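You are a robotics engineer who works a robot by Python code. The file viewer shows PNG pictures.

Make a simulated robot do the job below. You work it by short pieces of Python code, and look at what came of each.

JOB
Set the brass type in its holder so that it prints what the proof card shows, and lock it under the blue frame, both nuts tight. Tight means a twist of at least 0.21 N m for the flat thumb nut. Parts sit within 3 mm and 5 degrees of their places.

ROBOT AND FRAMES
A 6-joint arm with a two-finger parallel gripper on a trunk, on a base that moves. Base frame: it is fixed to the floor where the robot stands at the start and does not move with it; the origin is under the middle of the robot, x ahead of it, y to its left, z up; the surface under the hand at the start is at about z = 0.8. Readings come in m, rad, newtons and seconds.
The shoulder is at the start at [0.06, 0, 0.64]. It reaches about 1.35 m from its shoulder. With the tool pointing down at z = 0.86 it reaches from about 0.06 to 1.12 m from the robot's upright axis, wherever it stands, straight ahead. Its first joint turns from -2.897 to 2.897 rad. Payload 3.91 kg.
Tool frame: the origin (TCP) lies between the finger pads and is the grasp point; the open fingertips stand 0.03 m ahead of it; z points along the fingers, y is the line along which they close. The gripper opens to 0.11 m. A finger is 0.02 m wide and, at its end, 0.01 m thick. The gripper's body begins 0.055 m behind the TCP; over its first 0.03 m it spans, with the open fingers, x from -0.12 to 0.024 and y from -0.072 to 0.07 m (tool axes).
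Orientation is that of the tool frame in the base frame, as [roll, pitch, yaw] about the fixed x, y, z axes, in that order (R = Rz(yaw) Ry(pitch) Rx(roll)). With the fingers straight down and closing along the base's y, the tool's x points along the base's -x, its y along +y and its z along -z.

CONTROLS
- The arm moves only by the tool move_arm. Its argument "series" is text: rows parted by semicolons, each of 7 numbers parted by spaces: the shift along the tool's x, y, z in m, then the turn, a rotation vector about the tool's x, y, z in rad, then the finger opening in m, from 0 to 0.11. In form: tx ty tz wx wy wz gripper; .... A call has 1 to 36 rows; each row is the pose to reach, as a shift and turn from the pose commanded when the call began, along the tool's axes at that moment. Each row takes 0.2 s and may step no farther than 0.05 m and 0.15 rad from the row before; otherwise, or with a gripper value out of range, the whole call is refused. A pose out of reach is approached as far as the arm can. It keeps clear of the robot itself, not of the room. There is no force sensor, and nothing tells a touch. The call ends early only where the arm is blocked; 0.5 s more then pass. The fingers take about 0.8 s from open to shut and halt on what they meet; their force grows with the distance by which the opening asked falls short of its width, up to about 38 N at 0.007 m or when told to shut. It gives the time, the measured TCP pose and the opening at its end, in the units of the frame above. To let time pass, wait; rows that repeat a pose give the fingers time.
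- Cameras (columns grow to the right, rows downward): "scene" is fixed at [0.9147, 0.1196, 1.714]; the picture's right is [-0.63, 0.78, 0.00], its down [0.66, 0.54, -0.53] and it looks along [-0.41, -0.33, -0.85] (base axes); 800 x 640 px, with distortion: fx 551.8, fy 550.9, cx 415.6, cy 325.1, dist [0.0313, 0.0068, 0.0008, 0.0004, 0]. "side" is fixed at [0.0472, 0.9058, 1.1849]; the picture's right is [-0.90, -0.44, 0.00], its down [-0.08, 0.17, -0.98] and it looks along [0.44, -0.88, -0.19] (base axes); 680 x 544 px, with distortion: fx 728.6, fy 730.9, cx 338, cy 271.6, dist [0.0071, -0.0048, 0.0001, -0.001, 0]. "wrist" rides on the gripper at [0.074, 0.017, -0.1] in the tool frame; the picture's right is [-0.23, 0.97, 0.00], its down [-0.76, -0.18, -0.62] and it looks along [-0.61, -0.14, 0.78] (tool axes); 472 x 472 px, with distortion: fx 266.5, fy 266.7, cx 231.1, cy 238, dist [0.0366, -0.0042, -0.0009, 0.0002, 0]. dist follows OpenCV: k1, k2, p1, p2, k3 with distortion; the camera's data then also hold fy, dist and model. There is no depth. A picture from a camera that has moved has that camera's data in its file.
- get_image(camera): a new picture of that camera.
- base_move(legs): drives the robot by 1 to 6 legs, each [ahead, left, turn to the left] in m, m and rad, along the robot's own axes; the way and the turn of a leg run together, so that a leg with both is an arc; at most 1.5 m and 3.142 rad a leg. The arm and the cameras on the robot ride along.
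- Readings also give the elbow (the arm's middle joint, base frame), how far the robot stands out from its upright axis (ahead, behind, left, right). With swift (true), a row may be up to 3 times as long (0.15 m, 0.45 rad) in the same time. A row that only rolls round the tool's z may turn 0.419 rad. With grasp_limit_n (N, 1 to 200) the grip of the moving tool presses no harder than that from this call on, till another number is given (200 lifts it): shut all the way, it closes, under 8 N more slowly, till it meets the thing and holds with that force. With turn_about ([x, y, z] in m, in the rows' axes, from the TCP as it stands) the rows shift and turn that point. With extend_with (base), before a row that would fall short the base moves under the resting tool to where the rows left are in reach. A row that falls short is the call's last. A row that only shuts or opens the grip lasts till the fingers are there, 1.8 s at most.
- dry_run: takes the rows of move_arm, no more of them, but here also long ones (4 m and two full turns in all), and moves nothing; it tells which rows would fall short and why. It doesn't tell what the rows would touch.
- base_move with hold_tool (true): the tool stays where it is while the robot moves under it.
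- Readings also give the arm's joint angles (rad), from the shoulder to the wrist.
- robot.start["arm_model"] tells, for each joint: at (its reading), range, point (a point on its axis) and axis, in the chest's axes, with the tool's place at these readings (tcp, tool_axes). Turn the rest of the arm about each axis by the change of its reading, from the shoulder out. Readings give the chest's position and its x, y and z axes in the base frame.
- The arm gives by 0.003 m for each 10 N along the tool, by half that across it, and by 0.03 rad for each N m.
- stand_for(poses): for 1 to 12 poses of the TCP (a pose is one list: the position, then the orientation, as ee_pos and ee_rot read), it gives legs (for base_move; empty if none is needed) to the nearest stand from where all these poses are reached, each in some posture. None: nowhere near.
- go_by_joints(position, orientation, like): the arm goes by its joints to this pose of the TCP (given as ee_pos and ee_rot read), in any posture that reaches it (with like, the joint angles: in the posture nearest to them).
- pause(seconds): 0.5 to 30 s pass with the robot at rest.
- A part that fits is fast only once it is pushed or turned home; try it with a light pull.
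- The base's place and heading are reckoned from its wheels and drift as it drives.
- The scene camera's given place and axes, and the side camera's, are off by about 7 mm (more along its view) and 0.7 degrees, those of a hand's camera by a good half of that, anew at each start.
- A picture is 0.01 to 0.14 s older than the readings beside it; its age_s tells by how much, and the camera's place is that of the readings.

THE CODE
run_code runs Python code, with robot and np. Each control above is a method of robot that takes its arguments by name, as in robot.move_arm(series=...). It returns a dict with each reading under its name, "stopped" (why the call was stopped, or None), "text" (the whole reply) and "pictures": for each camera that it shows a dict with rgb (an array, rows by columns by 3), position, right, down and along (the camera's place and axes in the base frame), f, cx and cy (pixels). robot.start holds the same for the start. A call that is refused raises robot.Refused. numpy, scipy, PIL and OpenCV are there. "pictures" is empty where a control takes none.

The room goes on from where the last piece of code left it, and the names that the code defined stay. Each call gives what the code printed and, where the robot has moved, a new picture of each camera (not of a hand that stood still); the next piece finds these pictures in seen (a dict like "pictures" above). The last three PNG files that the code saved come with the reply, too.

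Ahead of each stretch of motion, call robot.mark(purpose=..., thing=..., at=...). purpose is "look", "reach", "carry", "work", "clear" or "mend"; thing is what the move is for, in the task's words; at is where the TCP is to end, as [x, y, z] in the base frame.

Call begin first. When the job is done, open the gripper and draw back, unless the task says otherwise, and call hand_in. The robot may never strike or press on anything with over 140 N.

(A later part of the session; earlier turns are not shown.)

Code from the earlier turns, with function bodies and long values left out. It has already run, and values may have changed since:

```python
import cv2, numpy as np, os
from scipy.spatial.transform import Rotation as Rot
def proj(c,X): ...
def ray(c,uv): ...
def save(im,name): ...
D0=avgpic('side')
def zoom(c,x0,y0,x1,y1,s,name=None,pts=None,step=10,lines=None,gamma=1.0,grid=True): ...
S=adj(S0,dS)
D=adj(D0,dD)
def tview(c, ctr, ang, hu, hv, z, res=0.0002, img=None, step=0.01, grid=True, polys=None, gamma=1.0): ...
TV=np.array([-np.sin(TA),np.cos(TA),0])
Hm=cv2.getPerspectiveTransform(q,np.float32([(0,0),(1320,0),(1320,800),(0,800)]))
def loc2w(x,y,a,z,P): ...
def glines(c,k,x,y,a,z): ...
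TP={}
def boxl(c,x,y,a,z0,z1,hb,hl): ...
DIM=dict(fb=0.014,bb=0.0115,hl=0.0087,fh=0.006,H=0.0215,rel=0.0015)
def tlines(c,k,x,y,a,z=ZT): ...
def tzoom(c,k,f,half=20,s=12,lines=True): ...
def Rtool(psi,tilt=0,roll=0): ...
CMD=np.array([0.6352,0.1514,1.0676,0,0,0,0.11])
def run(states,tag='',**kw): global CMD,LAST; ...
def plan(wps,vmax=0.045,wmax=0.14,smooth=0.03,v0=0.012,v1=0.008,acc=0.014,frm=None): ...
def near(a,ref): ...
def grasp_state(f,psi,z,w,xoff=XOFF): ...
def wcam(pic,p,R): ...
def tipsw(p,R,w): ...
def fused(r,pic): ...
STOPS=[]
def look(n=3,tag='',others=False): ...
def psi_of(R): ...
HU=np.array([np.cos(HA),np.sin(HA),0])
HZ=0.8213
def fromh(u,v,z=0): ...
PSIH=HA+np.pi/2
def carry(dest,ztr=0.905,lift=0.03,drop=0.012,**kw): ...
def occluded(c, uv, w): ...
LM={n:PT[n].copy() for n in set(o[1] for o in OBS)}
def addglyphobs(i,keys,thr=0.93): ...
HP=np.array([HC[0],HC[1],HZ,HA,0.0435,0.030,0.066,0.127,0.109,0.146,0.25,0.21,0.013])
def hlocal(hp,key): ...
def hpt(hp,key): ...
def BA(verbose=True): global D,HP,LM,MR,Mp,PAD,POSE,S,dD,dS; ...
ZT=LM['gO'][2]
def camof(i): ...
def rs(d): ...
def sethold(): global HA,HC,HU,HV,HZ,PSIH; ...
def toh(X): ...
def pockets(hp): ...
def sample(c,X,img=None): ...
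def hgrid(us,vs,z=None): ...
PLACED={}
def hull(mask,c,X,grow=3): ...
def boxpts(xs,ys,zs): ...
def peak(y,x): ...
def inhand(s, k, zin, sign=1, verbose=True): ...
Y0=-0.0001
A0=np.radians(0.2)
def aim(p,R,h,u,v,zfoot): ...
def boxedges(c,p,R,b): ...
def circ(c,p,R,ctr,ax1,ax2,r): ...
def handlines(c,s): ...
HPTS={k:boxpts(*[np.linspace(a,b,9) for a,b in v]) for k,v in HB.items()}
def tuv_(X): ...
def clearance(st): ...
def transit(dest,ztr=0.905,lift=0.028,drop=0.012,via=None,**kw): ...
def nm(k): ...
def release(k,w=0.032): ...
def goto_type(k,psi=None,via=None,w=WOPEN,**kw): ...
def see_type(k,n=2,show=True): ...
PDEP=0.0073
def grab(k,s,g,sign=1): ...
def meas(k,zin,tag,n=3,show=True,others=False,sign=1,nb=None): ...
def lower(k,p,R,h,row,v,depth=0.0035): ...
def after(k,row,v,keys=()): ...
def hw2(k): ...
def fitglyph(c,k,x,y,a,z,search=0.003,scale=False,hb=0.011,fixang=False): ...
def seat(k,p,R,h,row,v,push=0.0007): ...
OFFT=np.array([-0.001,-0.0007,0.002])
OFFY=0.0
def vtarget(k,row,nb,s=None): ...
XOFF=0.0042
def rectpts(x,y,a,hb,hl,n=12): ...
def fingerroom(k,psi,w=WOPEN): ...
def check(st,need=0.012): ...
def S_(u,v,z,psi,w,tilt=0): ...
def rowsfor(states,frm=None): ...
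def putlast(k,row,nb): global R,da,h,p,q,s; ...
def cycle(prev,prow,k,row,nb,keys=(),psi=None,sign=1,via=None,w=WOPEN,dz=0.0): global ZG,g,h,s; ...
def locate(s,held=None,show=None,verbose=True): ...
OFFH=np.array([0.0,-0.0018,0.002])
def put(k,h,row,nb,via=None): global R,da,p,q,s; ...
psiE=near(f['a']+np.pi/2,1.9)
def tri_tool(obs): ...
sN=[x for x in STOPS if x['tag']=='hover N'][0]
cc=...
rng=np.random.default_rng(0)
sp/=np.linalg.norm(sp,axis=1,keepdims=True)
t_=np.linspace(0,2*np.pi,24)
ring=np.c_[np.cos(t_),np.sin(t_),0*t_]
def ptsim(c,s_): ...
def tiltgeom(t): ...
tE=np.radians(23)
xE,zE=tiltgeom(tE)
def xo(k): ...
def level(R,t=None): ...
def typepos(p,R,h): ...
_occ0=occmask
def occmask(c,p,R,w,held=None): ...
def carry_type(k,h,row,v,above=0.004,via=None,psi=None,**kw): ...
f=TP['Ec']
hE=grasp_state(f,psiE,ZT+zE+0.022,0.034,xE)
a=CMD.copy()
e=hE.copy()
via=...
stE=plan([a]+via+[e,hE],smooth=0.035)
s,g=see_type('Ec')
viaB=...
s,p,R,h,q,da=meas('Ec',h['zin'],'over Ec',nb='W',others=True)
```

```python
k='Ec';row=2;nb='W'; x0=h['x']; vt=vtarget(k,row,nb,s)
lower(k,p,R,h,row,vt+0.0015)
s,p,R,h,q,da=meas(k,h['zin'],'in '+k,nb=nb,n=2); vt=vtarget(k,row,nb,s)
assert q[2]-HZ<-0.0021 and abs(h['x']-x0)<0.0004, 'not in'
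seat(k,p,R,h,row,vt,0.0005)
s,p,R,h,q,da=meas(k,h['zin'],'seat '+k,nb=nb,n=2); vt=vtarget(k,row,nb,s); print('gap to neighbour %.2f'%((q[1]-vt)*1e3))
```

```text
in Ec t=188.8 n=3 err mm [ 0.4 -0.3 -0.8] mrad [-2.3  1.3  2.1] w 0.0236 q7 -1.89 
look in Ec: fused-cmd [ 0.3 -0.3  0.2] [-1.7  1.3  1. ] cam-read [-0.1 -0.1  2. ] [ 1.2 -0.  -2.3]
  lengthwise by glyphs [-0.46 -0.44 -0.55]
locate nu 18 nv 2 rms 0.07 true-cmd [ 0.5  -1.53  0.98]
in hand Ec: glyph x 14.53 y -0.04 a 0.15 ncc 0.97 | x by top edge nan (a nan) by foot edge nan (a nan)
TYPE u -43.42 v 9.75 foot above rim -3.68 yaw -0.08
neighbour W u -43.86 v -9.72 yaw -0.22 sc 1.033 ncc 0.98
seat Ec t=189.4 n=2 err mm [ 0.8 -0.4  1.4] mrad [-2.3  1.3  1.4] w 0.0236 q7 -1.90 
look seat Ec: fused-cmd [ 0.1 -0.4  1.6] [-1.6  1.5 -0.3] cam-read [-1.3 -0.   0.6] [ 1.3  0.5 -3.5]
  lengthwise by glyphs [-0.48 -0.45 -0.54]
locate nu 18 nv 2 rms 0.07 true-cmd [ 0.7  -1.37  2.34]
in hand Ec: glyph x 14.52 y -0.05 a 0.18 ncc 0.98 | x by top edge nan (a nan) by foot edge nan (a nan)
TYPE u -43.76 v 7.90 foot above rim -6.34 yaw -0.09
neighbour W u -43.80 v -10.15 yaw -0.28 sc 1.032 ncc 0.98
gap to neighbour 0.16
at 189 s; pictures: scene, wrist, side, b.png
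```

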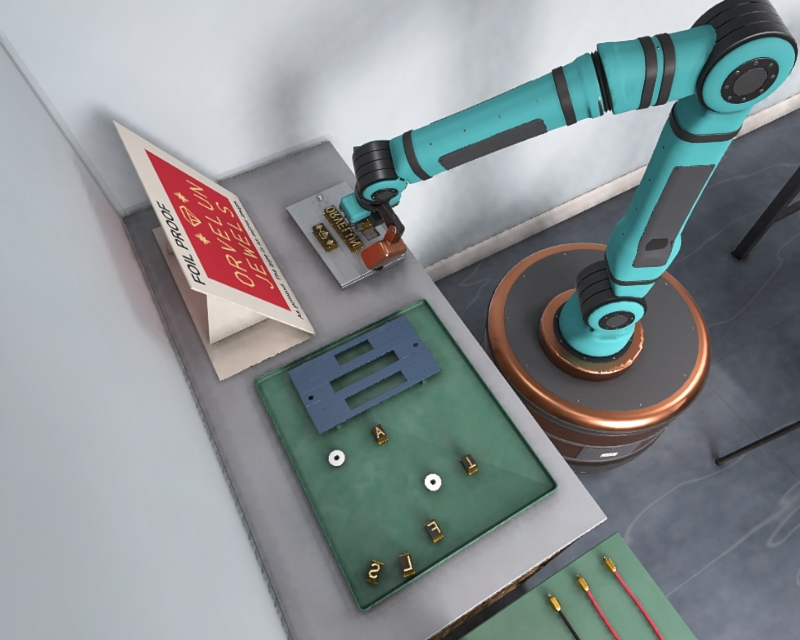

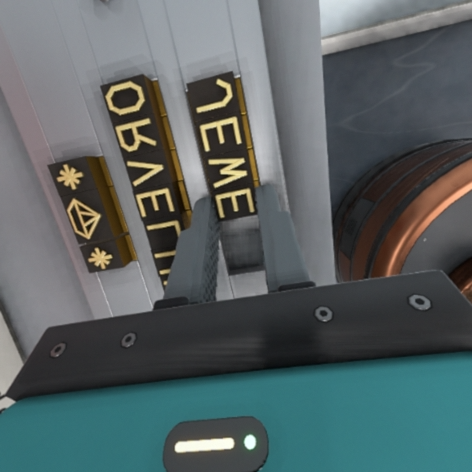

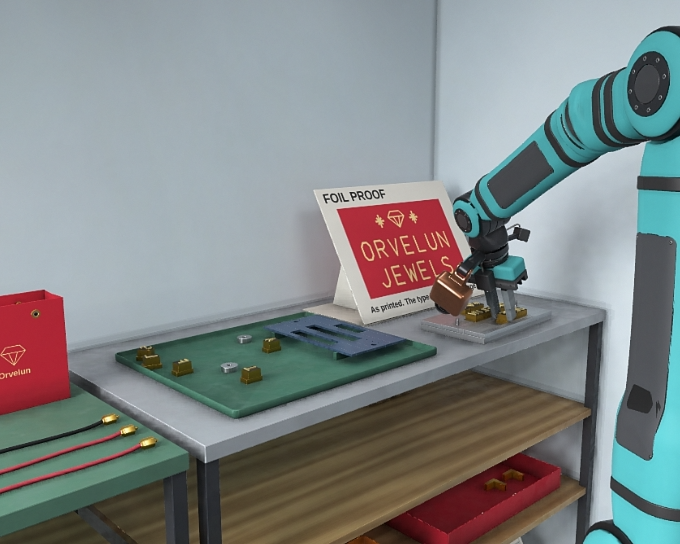

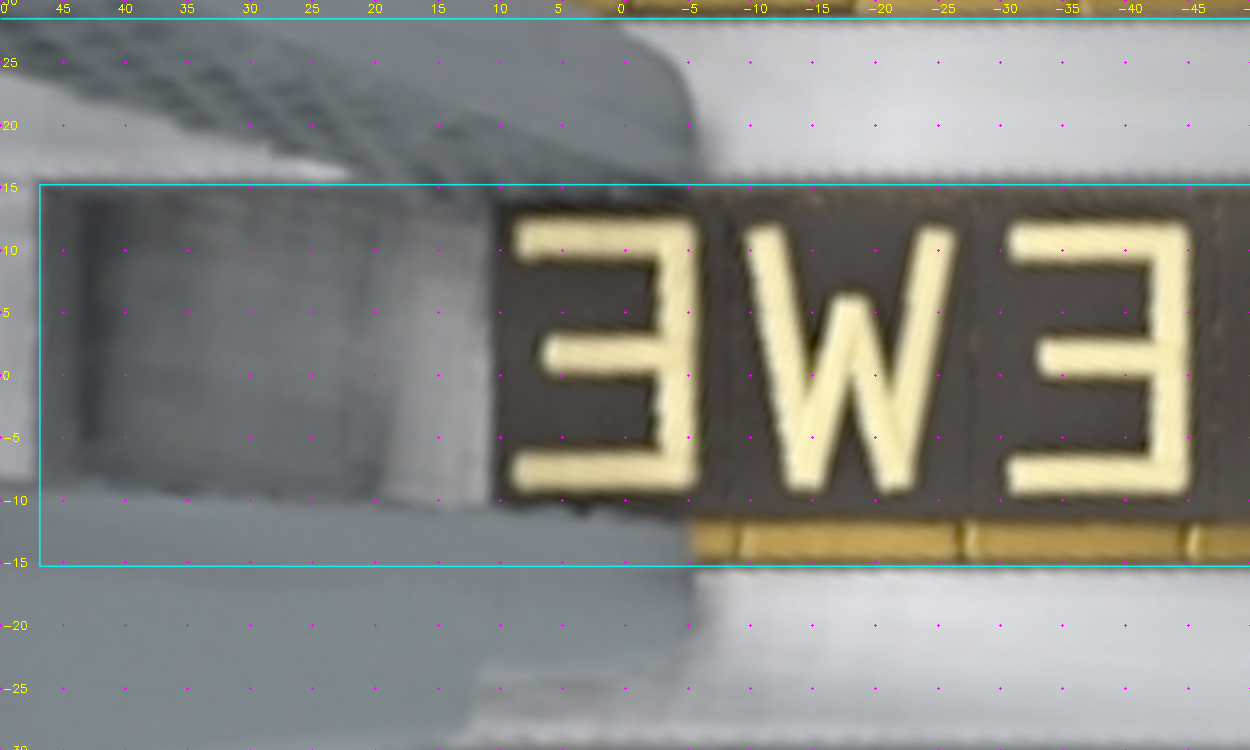

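```python
cycle('Ec',2,'Ll',2,'Ec',[],w=0.034,dz=0.0013)
```

```text
open Ec t=190.0 n=1 err mm [ 1.2 -0.5  0.9] mrad [-1.7  3.1  0.7] w 0.0322 q7 -1.89 
look open Ec: fused-cmd [-0.  -0.5  1.4] [-1.1  3.5 -0.3] cam-read [-2.3  0.1  1. ] [ 1.3  0.8 -1.8]
  lengthwise by glyphs [-0.44 -0.43 -0.52]
locate nu 17 nv 3 rms 0.07 true-cmd [ 0.93 -1.53  1.91]
 placed Ec u -43.78 v 7.95 yaw -0.30 sc 1.018 ncc 0.97
rows 19, least clearance 54 mm (cop-back wall); every row is in reach
hover Ll t=194.7 n=19 err mm [ 1.7 -0.8  1.5] mrad [-0.1 -1.2 -1.2] w 0.0335 q7 0.62 
look hover Ll: fused-cmd [ 1.4 -0.   1.4] [ 0.3 -0.6 -2.5] cam-read [-0.7  1.5 -0.2] [ 0.7  1.1 -2.5]
Ll seen off by mm 0.95 0.15 deg -0.0 sc 0.978 ncc 0.96
down Ll t=195.7 n=3 err mm [-0.9 -0.9 -0.3] mrad [-0.1 -1.2 -3.7] w 0.0335 q7 0.62 
close Ll t=196.6 n=1 err mm [-0.6 -0.9 -0.5] mrad [ 0.8  1.9 -0.7] w 0.0235 q7 0.61 
look closed Ll: fused-cmd [ 0.  -0.8  0.5] [ 0.6  2.4 -0.1] cam-read [1.2 0.1 2. ] [-0.4  1.   1.3]
zin 19.86
in hand Ll: glyph x 3.97 y 0.13 a 1.19 ncc 0.90 | x by top edge 4.21 (a -0.01) by foot edge 4.38 (a -0.20)
rows 20, least clearance 55 mm (cop-back wall); every row is in reach
over Ll t=201.4 n=20 err mm [-1.2 -1.3  0. ] mrad [ 2.1  3.1 -5. ] w 0.0235 q7 -2.21 
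look over Ll: fused-cmd [-1.1 -1.6 -0.2] [ 2.9  2.4 -5.4] cam-read [ 0.3 -0.5 -0.4] [ 1.6 -1.3 -0.8]
  lengthwise by glyphs [1.19 1.28 1.37]
locate nu 16 nv 0 rms 0.08 true-cmd [-0.94 -2.94  1.19]
in hand Ll: glyph x 3.39 y 0.13 a 0.57 ncc 0.98 | x by top edge 4.13 (a 0.01) by foot edge 2.77 (a 2.87)
TYPE u -44.50 v 28.65 foot above rim 3.18 yaw -0.30
neighbour Ec u -44.04 v 7.97 yaw -0.05 sc 1.026 ncc 0.96
in Ll t=202.4 n=3 err mm [-1.2  1.   0.5] mrad [ 5.5  4.1 -0.2] w 0.0235 q7 -2.22 
look in Ll: fused-cmd [-0.9  0.3  0.5] [ 5.8  4.2 -1.4] cam-read [ 0.5 -1.4  0. ] [ 0.6  0.1 -2.4]
  lengthwise by glyphs [1.86 1.92 1.29]
locate nu 15 nv 0 rms 0.08 true-cmd [-0.44 -1.77  1.88]
in hand Ll: glyph x 3.38 y 0.13 a 0.49 ncc 0.98 | x by top edge 4.13 (a -0.17) by foot edge nan (a nan)
TYPE u -43.76 v 28.74 foot above rim -2.82 yaw 0.24
neighbour Ec u -43.98 v 8.04 yaw -0.13 sc 1.025 ncc 0.96
seat Ll t=203.1 n=2 err mm [-0.   0.6  1.4] mrad [2.4 0.9 1.9] w 0.0235 q7 -2.23 
look seat Ll: fused-cmd [0.2 0.4 2.3] [2.1 1.6 0.8] cam-read [ 0.6 -0.5  1.7] [-0.5  1.3 -2.3]
  lengthwise by glyphs [1.76 1.79 1.15]
locate nu 12 nv 0 rms 0.08 true-cmd [-0.42 -1.24  3.51]
in hand Ll: glyph x 3.37 y 0.13 a 0.37 ncc 0.98 | x by top edge nan (a nan) by foot edge nan (a nan)
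TYPE u -43.89 v 25.85 foot above rim -6.05 yaw 0.22
neighbour Ec u -44.02 v 8.07 yaw 0.00 sc 1.025 ncc 0.97
gap to neighbour -0.12
at 203 s; pictures: scene, wrist, side, c.png, a.png, b.png
```

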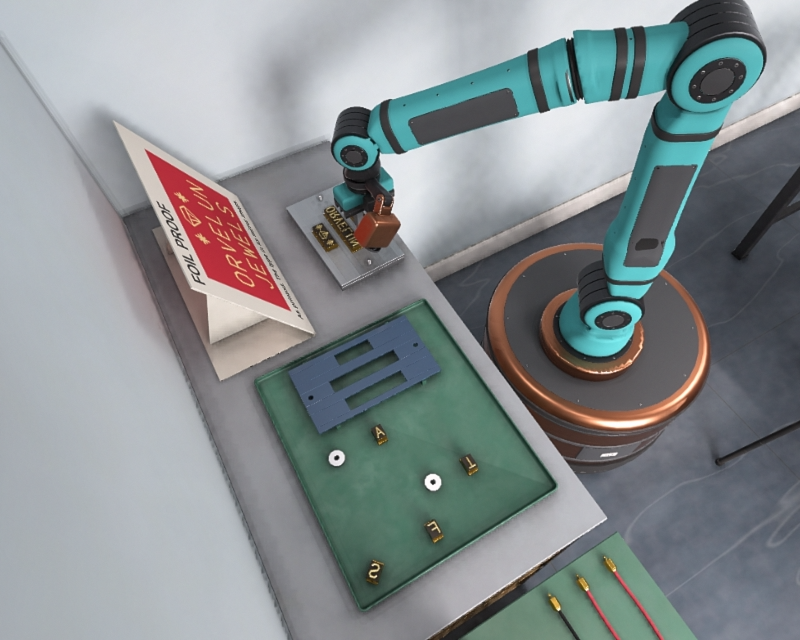

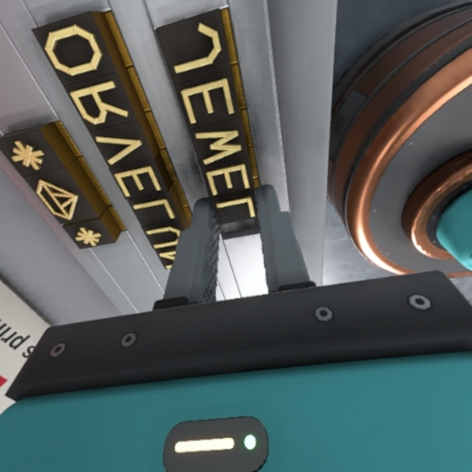

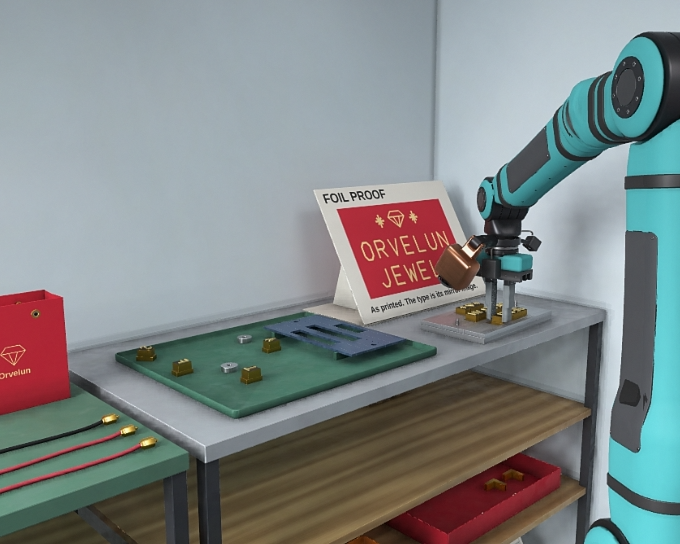

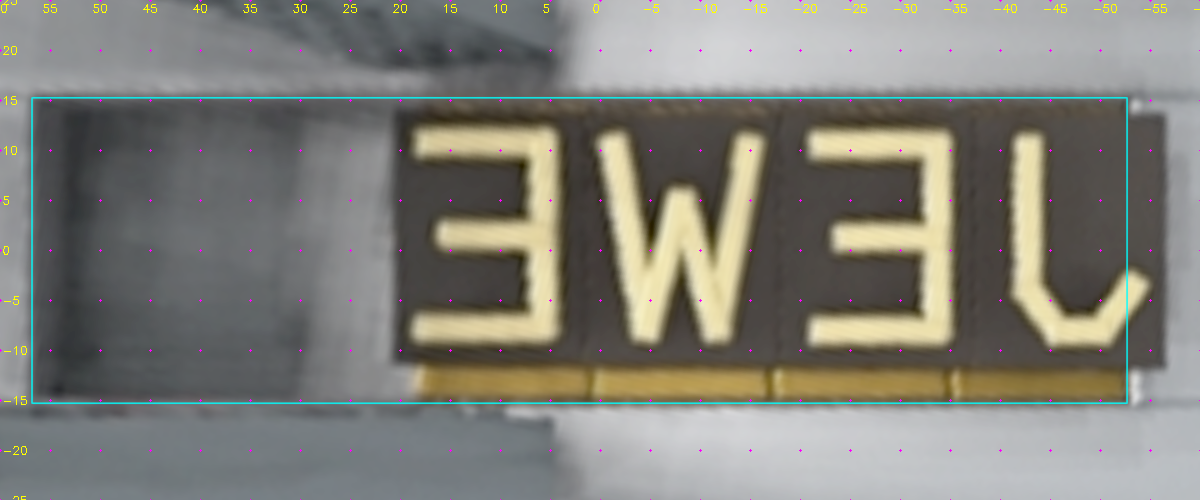

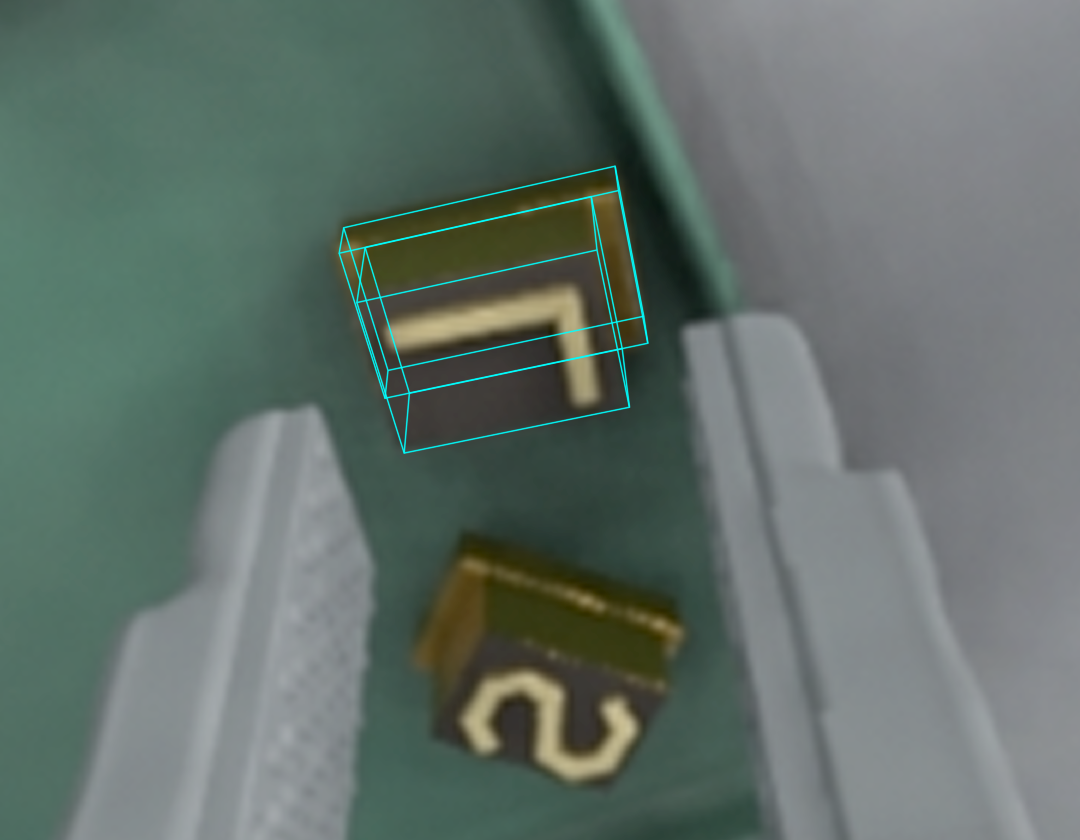

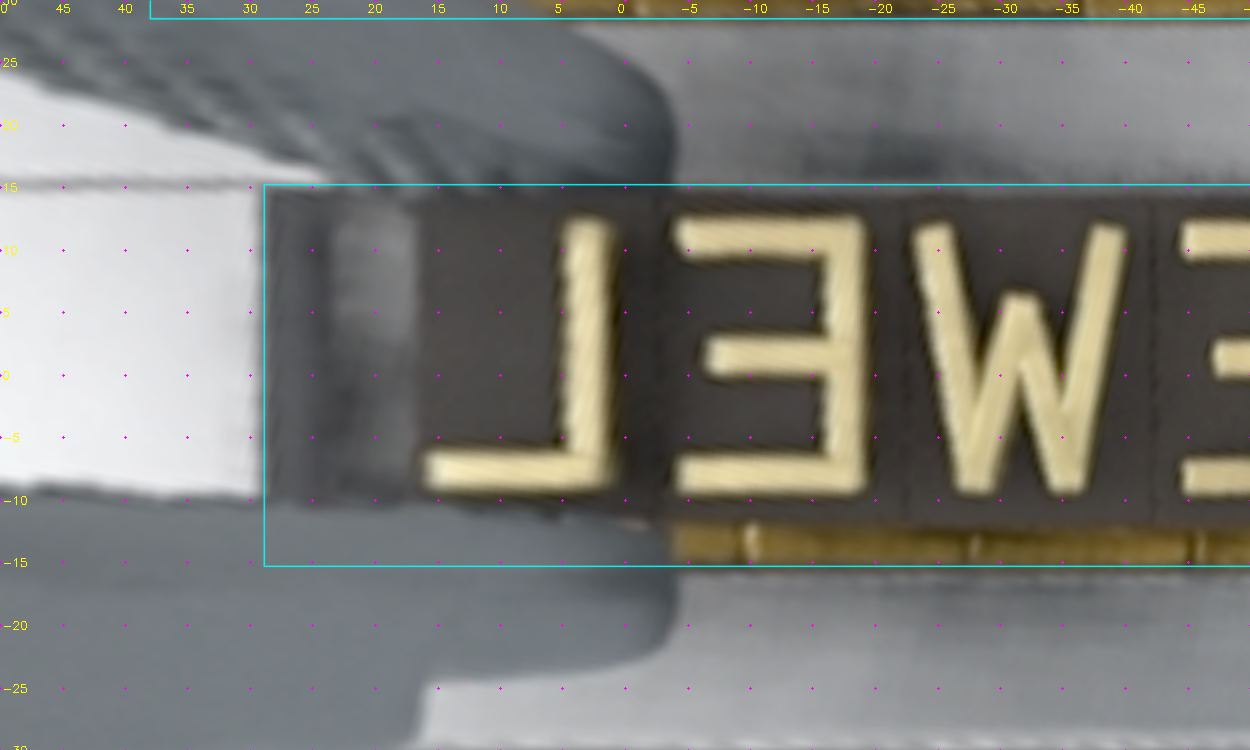

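```python
release('Ll'); after('Ll',2,q[1],['Ec'])
goto_type('S'); s,g=see_type('S',n=4)
c=wcam(s['w'],s['p'],s['R']); im=tview(c,[g['x'],g['y']],g['a'],0.015,0.012,ZT,0.00005,grid=False)
ov=im.copy(); ov[:,:,2]=im[::-1,::-1,0]; ov[:,:,1]=im[::-1,::-1,0]
card=cv2.warpPerspective(D0['rgb'],Hm,(1320,800),flags=cv2.INTER_CUBIC)[540:765,980:1160][:,::-1]
save(np.hstack([im,ov,cv2.resize(card,(im.shape[1],im.shape[0]))]),'b.png')
```

```text
open Ll t=203.7 n=1 err mm [0.7 0.7 0. ] mrad [3.3 3.8 1.9] w 0.0323 q7 -2.23 
look open Ll: fused-cmd [0.2 0.3 0.1] [3.1 4.3 1. ] cam-read [-0.9 -0.8  0.1] [-0.4  1.1 -1.9]
  lengthwise by glyphs [1.74 1.81 1.12]
locate nu 11 nv 0 rms 0.07 true-cmd [-0.17 -1.4   2.03]
 placed Ll u -44.06 v 26.60 yaw 0.64 sc 0.990 ncc 0.98
 placed Ec u -44.04 v 8.08 yaw -0.17 sc 1.025 ncc 0.97
rows 19, least clearance 80 mm (body-back wall); every row is in reach
hover S t=209.1 n=19 err mm [ 0.4 -0.8 -0.1] mrad [ 3.4 -0.3 -3.4] w 0.0386 q7 -1.97 
look hover S: fused-cmd [ 0.9 -1.4  0.6] [ 3.3 -0.5 -4. ] cam-read [ 1.  -1.1  1.3] [-0.1 -0.4 -1.3]
S seen off by mm 1.36 -0.43 deg -1.27 sc 1.011 ncc 0.96
at 209 s; pictures: scene, wrist, side, c.png, a.png, b.png
```

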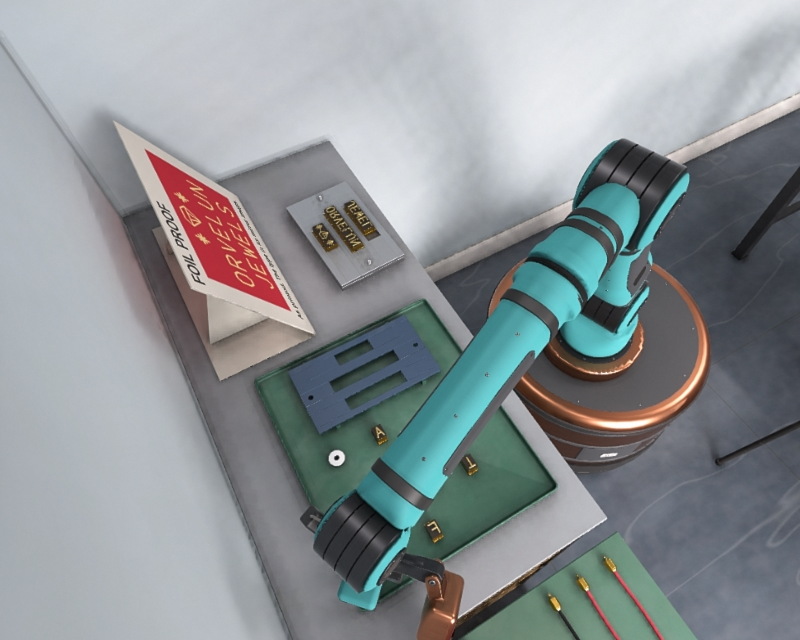

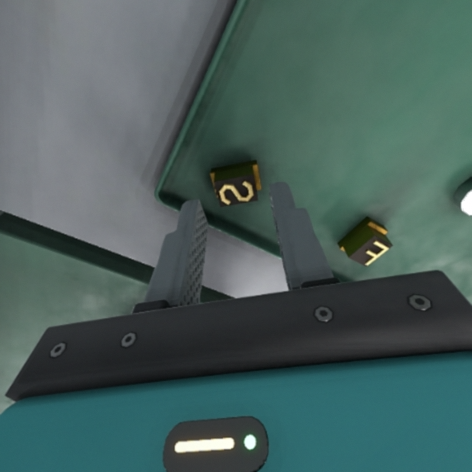

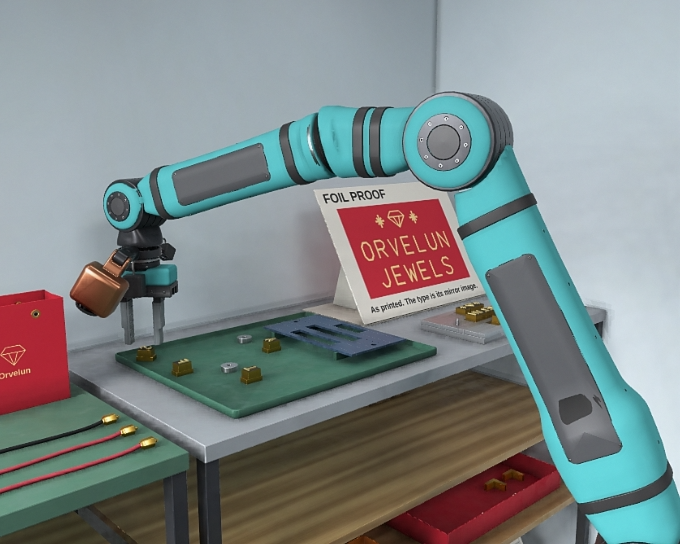

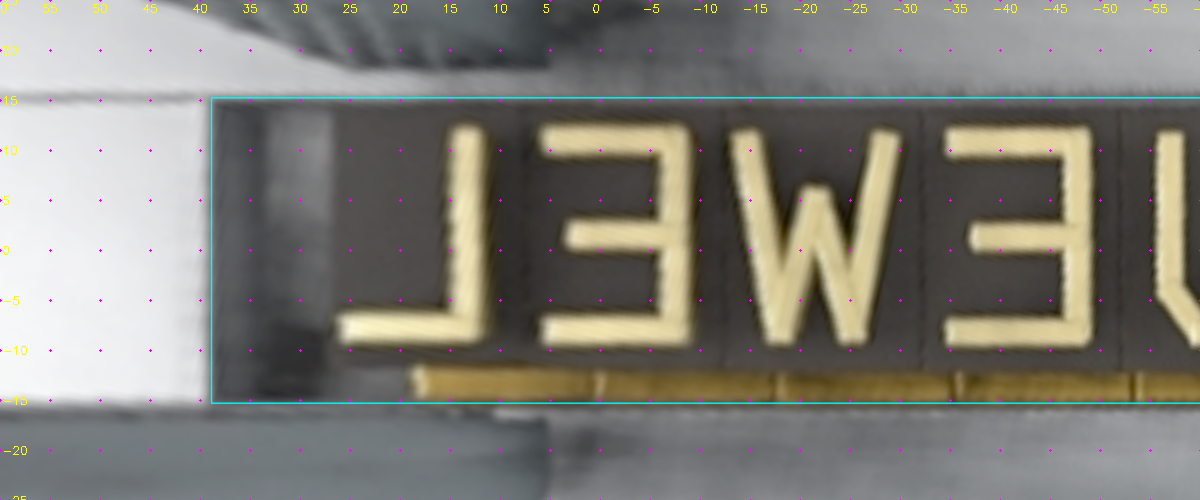

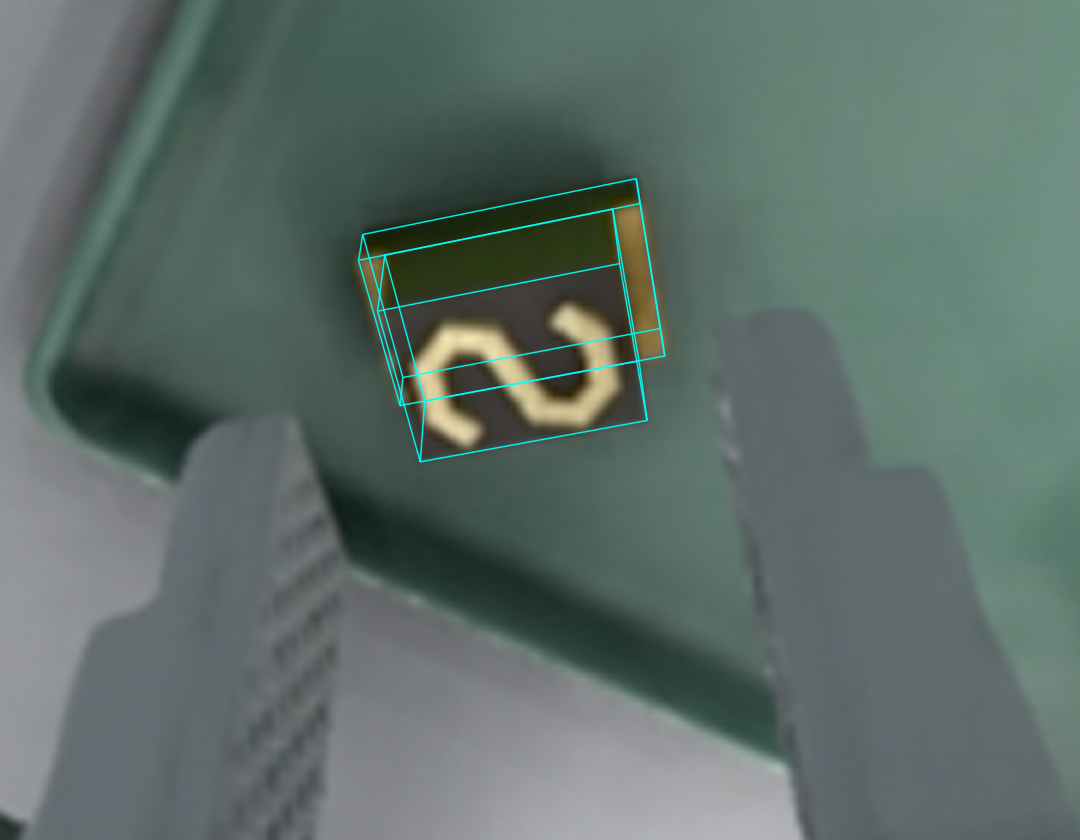

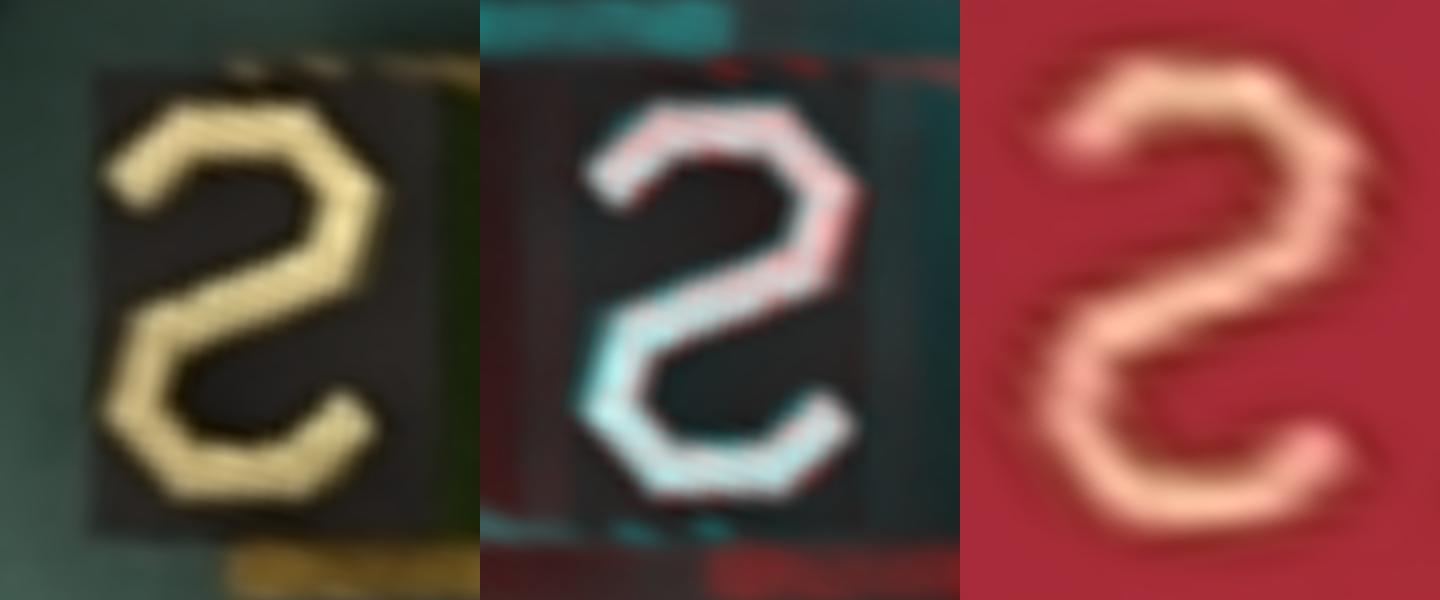

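```python
ZG=ZT+0.0195; h=grab('S',s,g); ZG=ZT+0.019; assert h['x']>0.0018
PLACED['Ll']=(PLACED['Ll'][0],PLACED['Ll'][1]-0.0003)
carry_type('S',h,2,vtarget('S',2,'Ll')+0.0035)
s,p,R,h,q,da=meas('S',h['zin'],'over S',nb='Ll'); print(vtarget('S',2,'Ll',s))
assert abs(q[0]+HP[4])<0.003 and 0.001<q[2]-HZ<0.008
putlast('S',2,'Ll')
```

```text
down S t=210.3 n=3 err mm [ 0.7 -2.   1.1] mrad [ 3.   0.6 -0.4] w 0.0386 q7 -1.96 
close S t=211.4 n=1 err mm [ 0.5 -1.5  1.3] mrad [-1.6 -1.3  0.7] w 0.0234 q7 -1.95 
look closed S: fused-cmd [-0.3 -1.3  1.5] [-1.5  0.3 -1.2] cam-read [-1.5  0.5  0.3] [ 0.2  3.3 -3.8]
zin 19.94
in hand S: glyph x 4.84 y -0.05 a -0.70 ncc 0.95 | x by top edge 5.05 (a -0.62) by foot edge 5.03 (a -0.12)
rows 19, least clearance 80 mm (body-back wall); every row is in reach
over S t=215.7 n=19 err mm [-1.  -0.2  2.4] mrad [-2.1  0.1  0. ] w 0.0234 q7 -2.19 
look over S: fused-cmd [-0.8 -0.8  1.7] [-1.9 -0.4  1. ] cam-read [ 0.3 -1.2 -1.3] [ 0.3 -0.9  1.8]
  lengthwise by glyphs [1.06 1.04 0.51]
locate nu 16 nv 0 rms 0.10 true-cmd [-0.6  -1.93  3.62]
in hand S: glyph x 4.76 y 0.08 a -0.12 ncc 0.96 | x by top edge 4.84 (a -0.07) by foot edge 5.06 (a -0.33)
TYPE u -44.29 v 47.41 foot above rim 5.63 yaw 0.08
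neighbour Ll u -44.00 v 26.39 yaw 0.75 sc 0.987 ncc 0.98
0.04429399580047796
rim S t=216.6 n=1 err mm [-0.8 -1.4  1.6] mrad [-2.1  0.1  1.4] w 0.0234 q7 -2.19 
look rim S: fused-cmd [-1.1 -0.7  2.3] [-2.2  0.8  1.7] cam-read [-0.5  1.2  1.4] [-0.2  1.5  0.6]
  lengthwise by glyphs [1.35 1.37 0.76]
locate nu 16 nv 0 rms 0.09 true-cmd [-0.78 -2.24  3.46]
in hand S: glyph x 4.76 y 0.07 a 0.02 ncc 0.96 | x by top edge 4.87 (a 0.01) by foot edge nan (a nan)
TYPE u -43.88 v 44.22 foot above rim 0.84 yaw 0.06
neighbour Ll u -44.01 v 26.55 yaw 0.70 sc 0.998 ncc 0.98
in S t=217.8 n=3 err mm [-0.4 -1.2  1. ] mrad [-1.1 -0.3  5.5] w 0.0234 q7 -2.19 
look in S: fused-cmd [-0.4 -1.3  1.2] [-1.3  1.   3.9] cam-read [ 0.2 -0.2  0.3] [-0.4  2.5 -3.2]
  lengthwise by glyphs [1.12 1.09 0.52]
locate nu 16 nv 0 rms 0.09 true-cmd [-0.52 -2.43  2.79]
in hand S: glyph x 4.75 y 0.06 a 0.40 ncc 0.96 | x by top edge 4.80 (a -0.07) by foot edge nan (a nan)
TYPE u -43.47 v 44.17 foot above rim -4.27 yaw 0.10
neighbour Ll u -44.03 v 26.51 yaw 0.58 sc 0.988 ncc 0.98
seat S t=218.3 n=2 err mm [ 0.4 -1.8  5. ] mrad [-0.5  1.8 -1.6] w 0.0234 q7 -2.19 
look seat S: fused-cmd [ 0.2 -1.5  3.8] [-0.9  2.3 -2.2] cam-read [-0.3  0.6 -2.3] [-0.8  0.9 -1.2]
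  lengthwise by glyphs [1.73 1.76 1.15]
locate nu 16 nv 0 rms 0.09 true-cmd [-0.24 -3.14  4.82]
in hand S: glyph x 4.75 y 0.06 a 0.40 ncc 0.96 | x by top edge 4.61 (a 0.21) by foot edge nan (a nan)
TYPE u -43.51 v 44.22 foot above rim -5.67 yaw -0.26
neighbour Ll u -43.99 v 26.56 yaw 0.56 sc 0.995 ncc 0.98
at 218 s; pictures: scene, wrist, side, b.png
```

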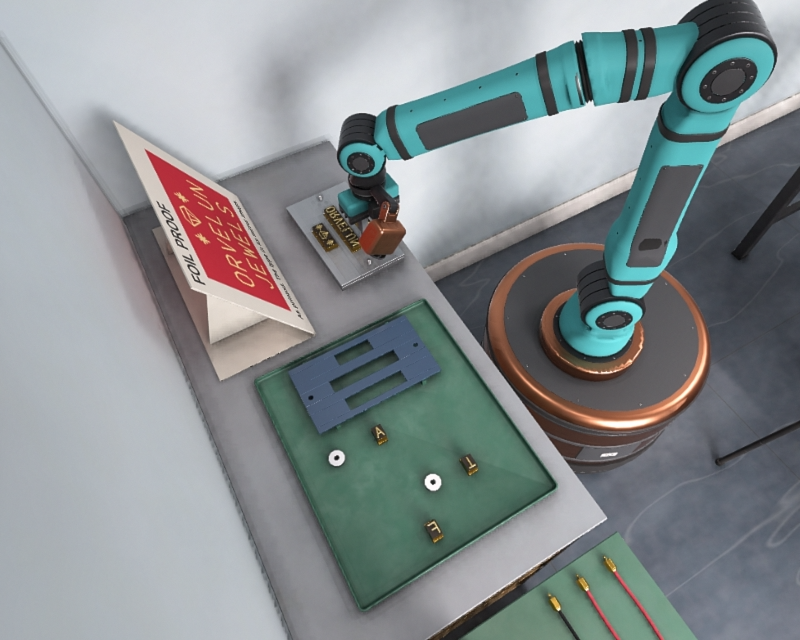

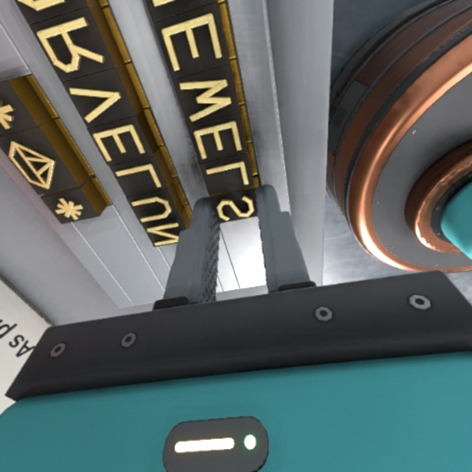

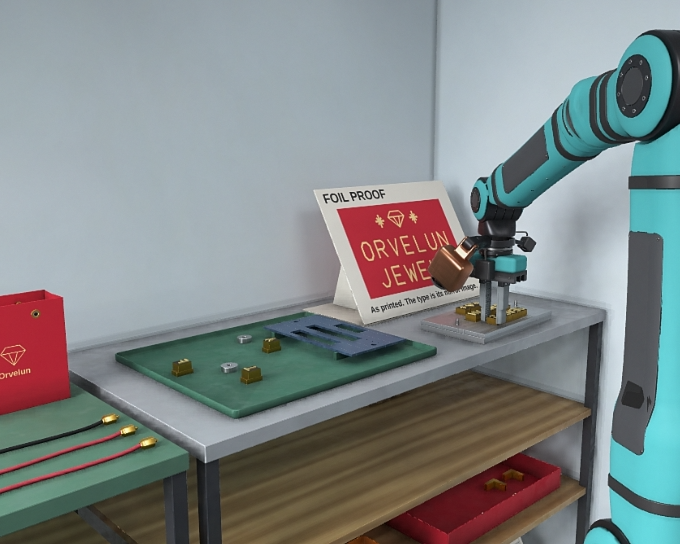

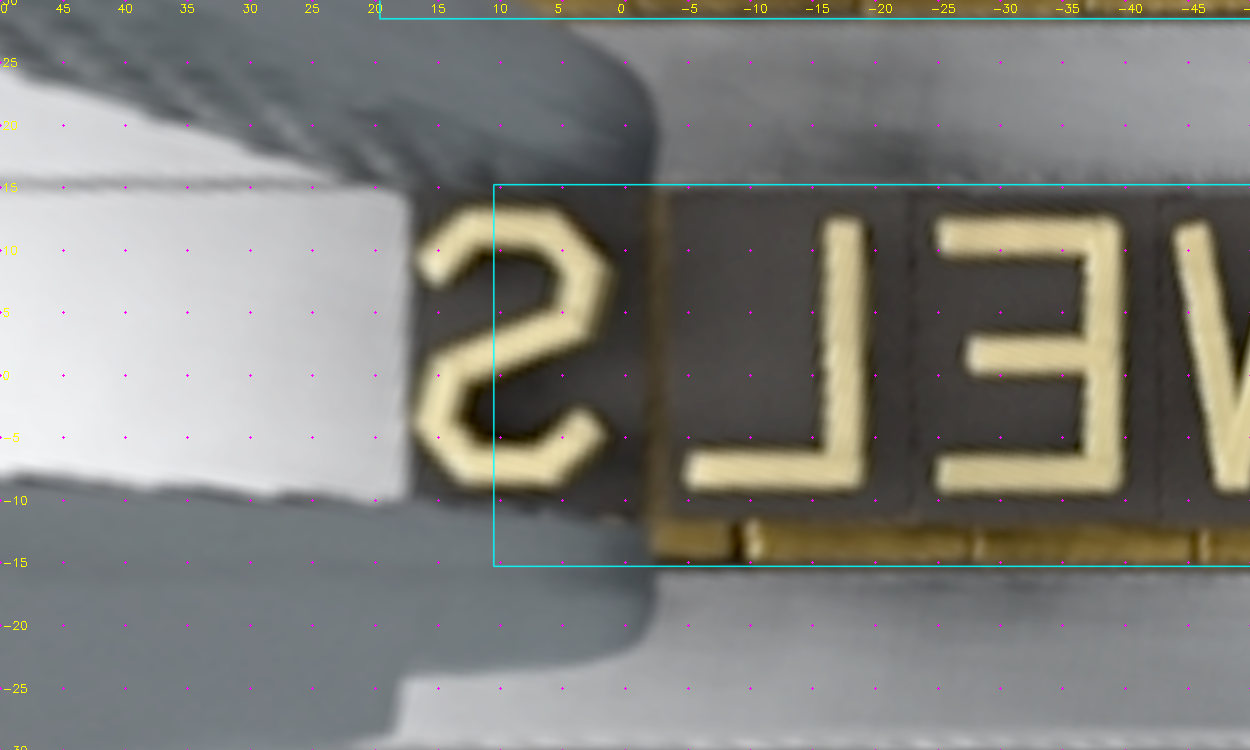

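```python
release('S'); after('S',2,q[1],['Ll','Ec'])
print({k:(np.array(v)*1e3).round(1).tolist() for k,v in PLACED.items()})
FC=(LM['fhF']+LM['fhN'])/2; dv=LM['fhF']-LM['fhN']; FA=np.arctan2(dv[1],dv[0])-np.pi/2; print(FC,np.linalg.norm(dv),np.degrees(FA))
bt={x['tag']:x for x in STOPS}
save(np.hstack([zoom(bt['hover Lr']['w'],60,190,400,320,3,gamma=0.7),zoom(bt['hover W']['w'],100,0,330,130,3,gamma=0.7)]),'a.png')
save(np.hstack([zoom(bt['hover O']['w'],0,170,150,330,5,gamma=0.7),zoom(bt['hover N']['w'],100,180,300,340,5,gamma=0.7)]),'b.png')
```

```text
open S t=219.5 n=1 err mm [ 0.4 -1.2  1.2] mrad [ 0.2  3.7 -1.6] w 0.0326 q7 -2.19 
look open S: fused-cmd [ 0.5 -1.8  0.5] [-0.2  3.4 -2.4] cam-read [ 0.2 -1.3 -1.4] [-0.8 -0.7 -1.5]
  lengthwise by glyphs [1.57 1.6  0.95]
locate nu 15 nv 0 rms 0.08 true-cmd [ 0.12 -3.33  2.32]
 placed S u -43.34 v 45.17 yaw 0.17 sc 1.023 ncc 0.95
 placed Ll u -43.90 v 26.44 yaw 0.65 sc 0.994 ncc 0.98
 placed Ec u -43.86 v 7.89 yaw 0.04 sc 1.022 ncc 0.97
{'s2': [43.8, -24.9], 'D': [43.7, -0.9], 's1': [43.6, 24.6], 'O': [-0.1, -55.0], 'R': [-0.2, -36.9], 'V': [-0.1, -19.2], 'En': [0.2, -1.2], 'Lr': [-0.5, 17.2], 'U': [0.4, 34.8], 'N': [-0.1, 52.8], 'J': [-44.0, -45.4], 'Em': [-43.9, -27.6], 'W': [-43.7, -9.7], 'Ec': [-43.9, 7.9], 'Ll': [-43.9, 26.4], 'S': [-43.3, 45.2]}
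[ 0.63196309 -0.2408041   0.82157549] 0.2116839982538913 -110.56576942890402
at 219 s; pictures: scene, wrist, side, c.png, a.png, b.png
```

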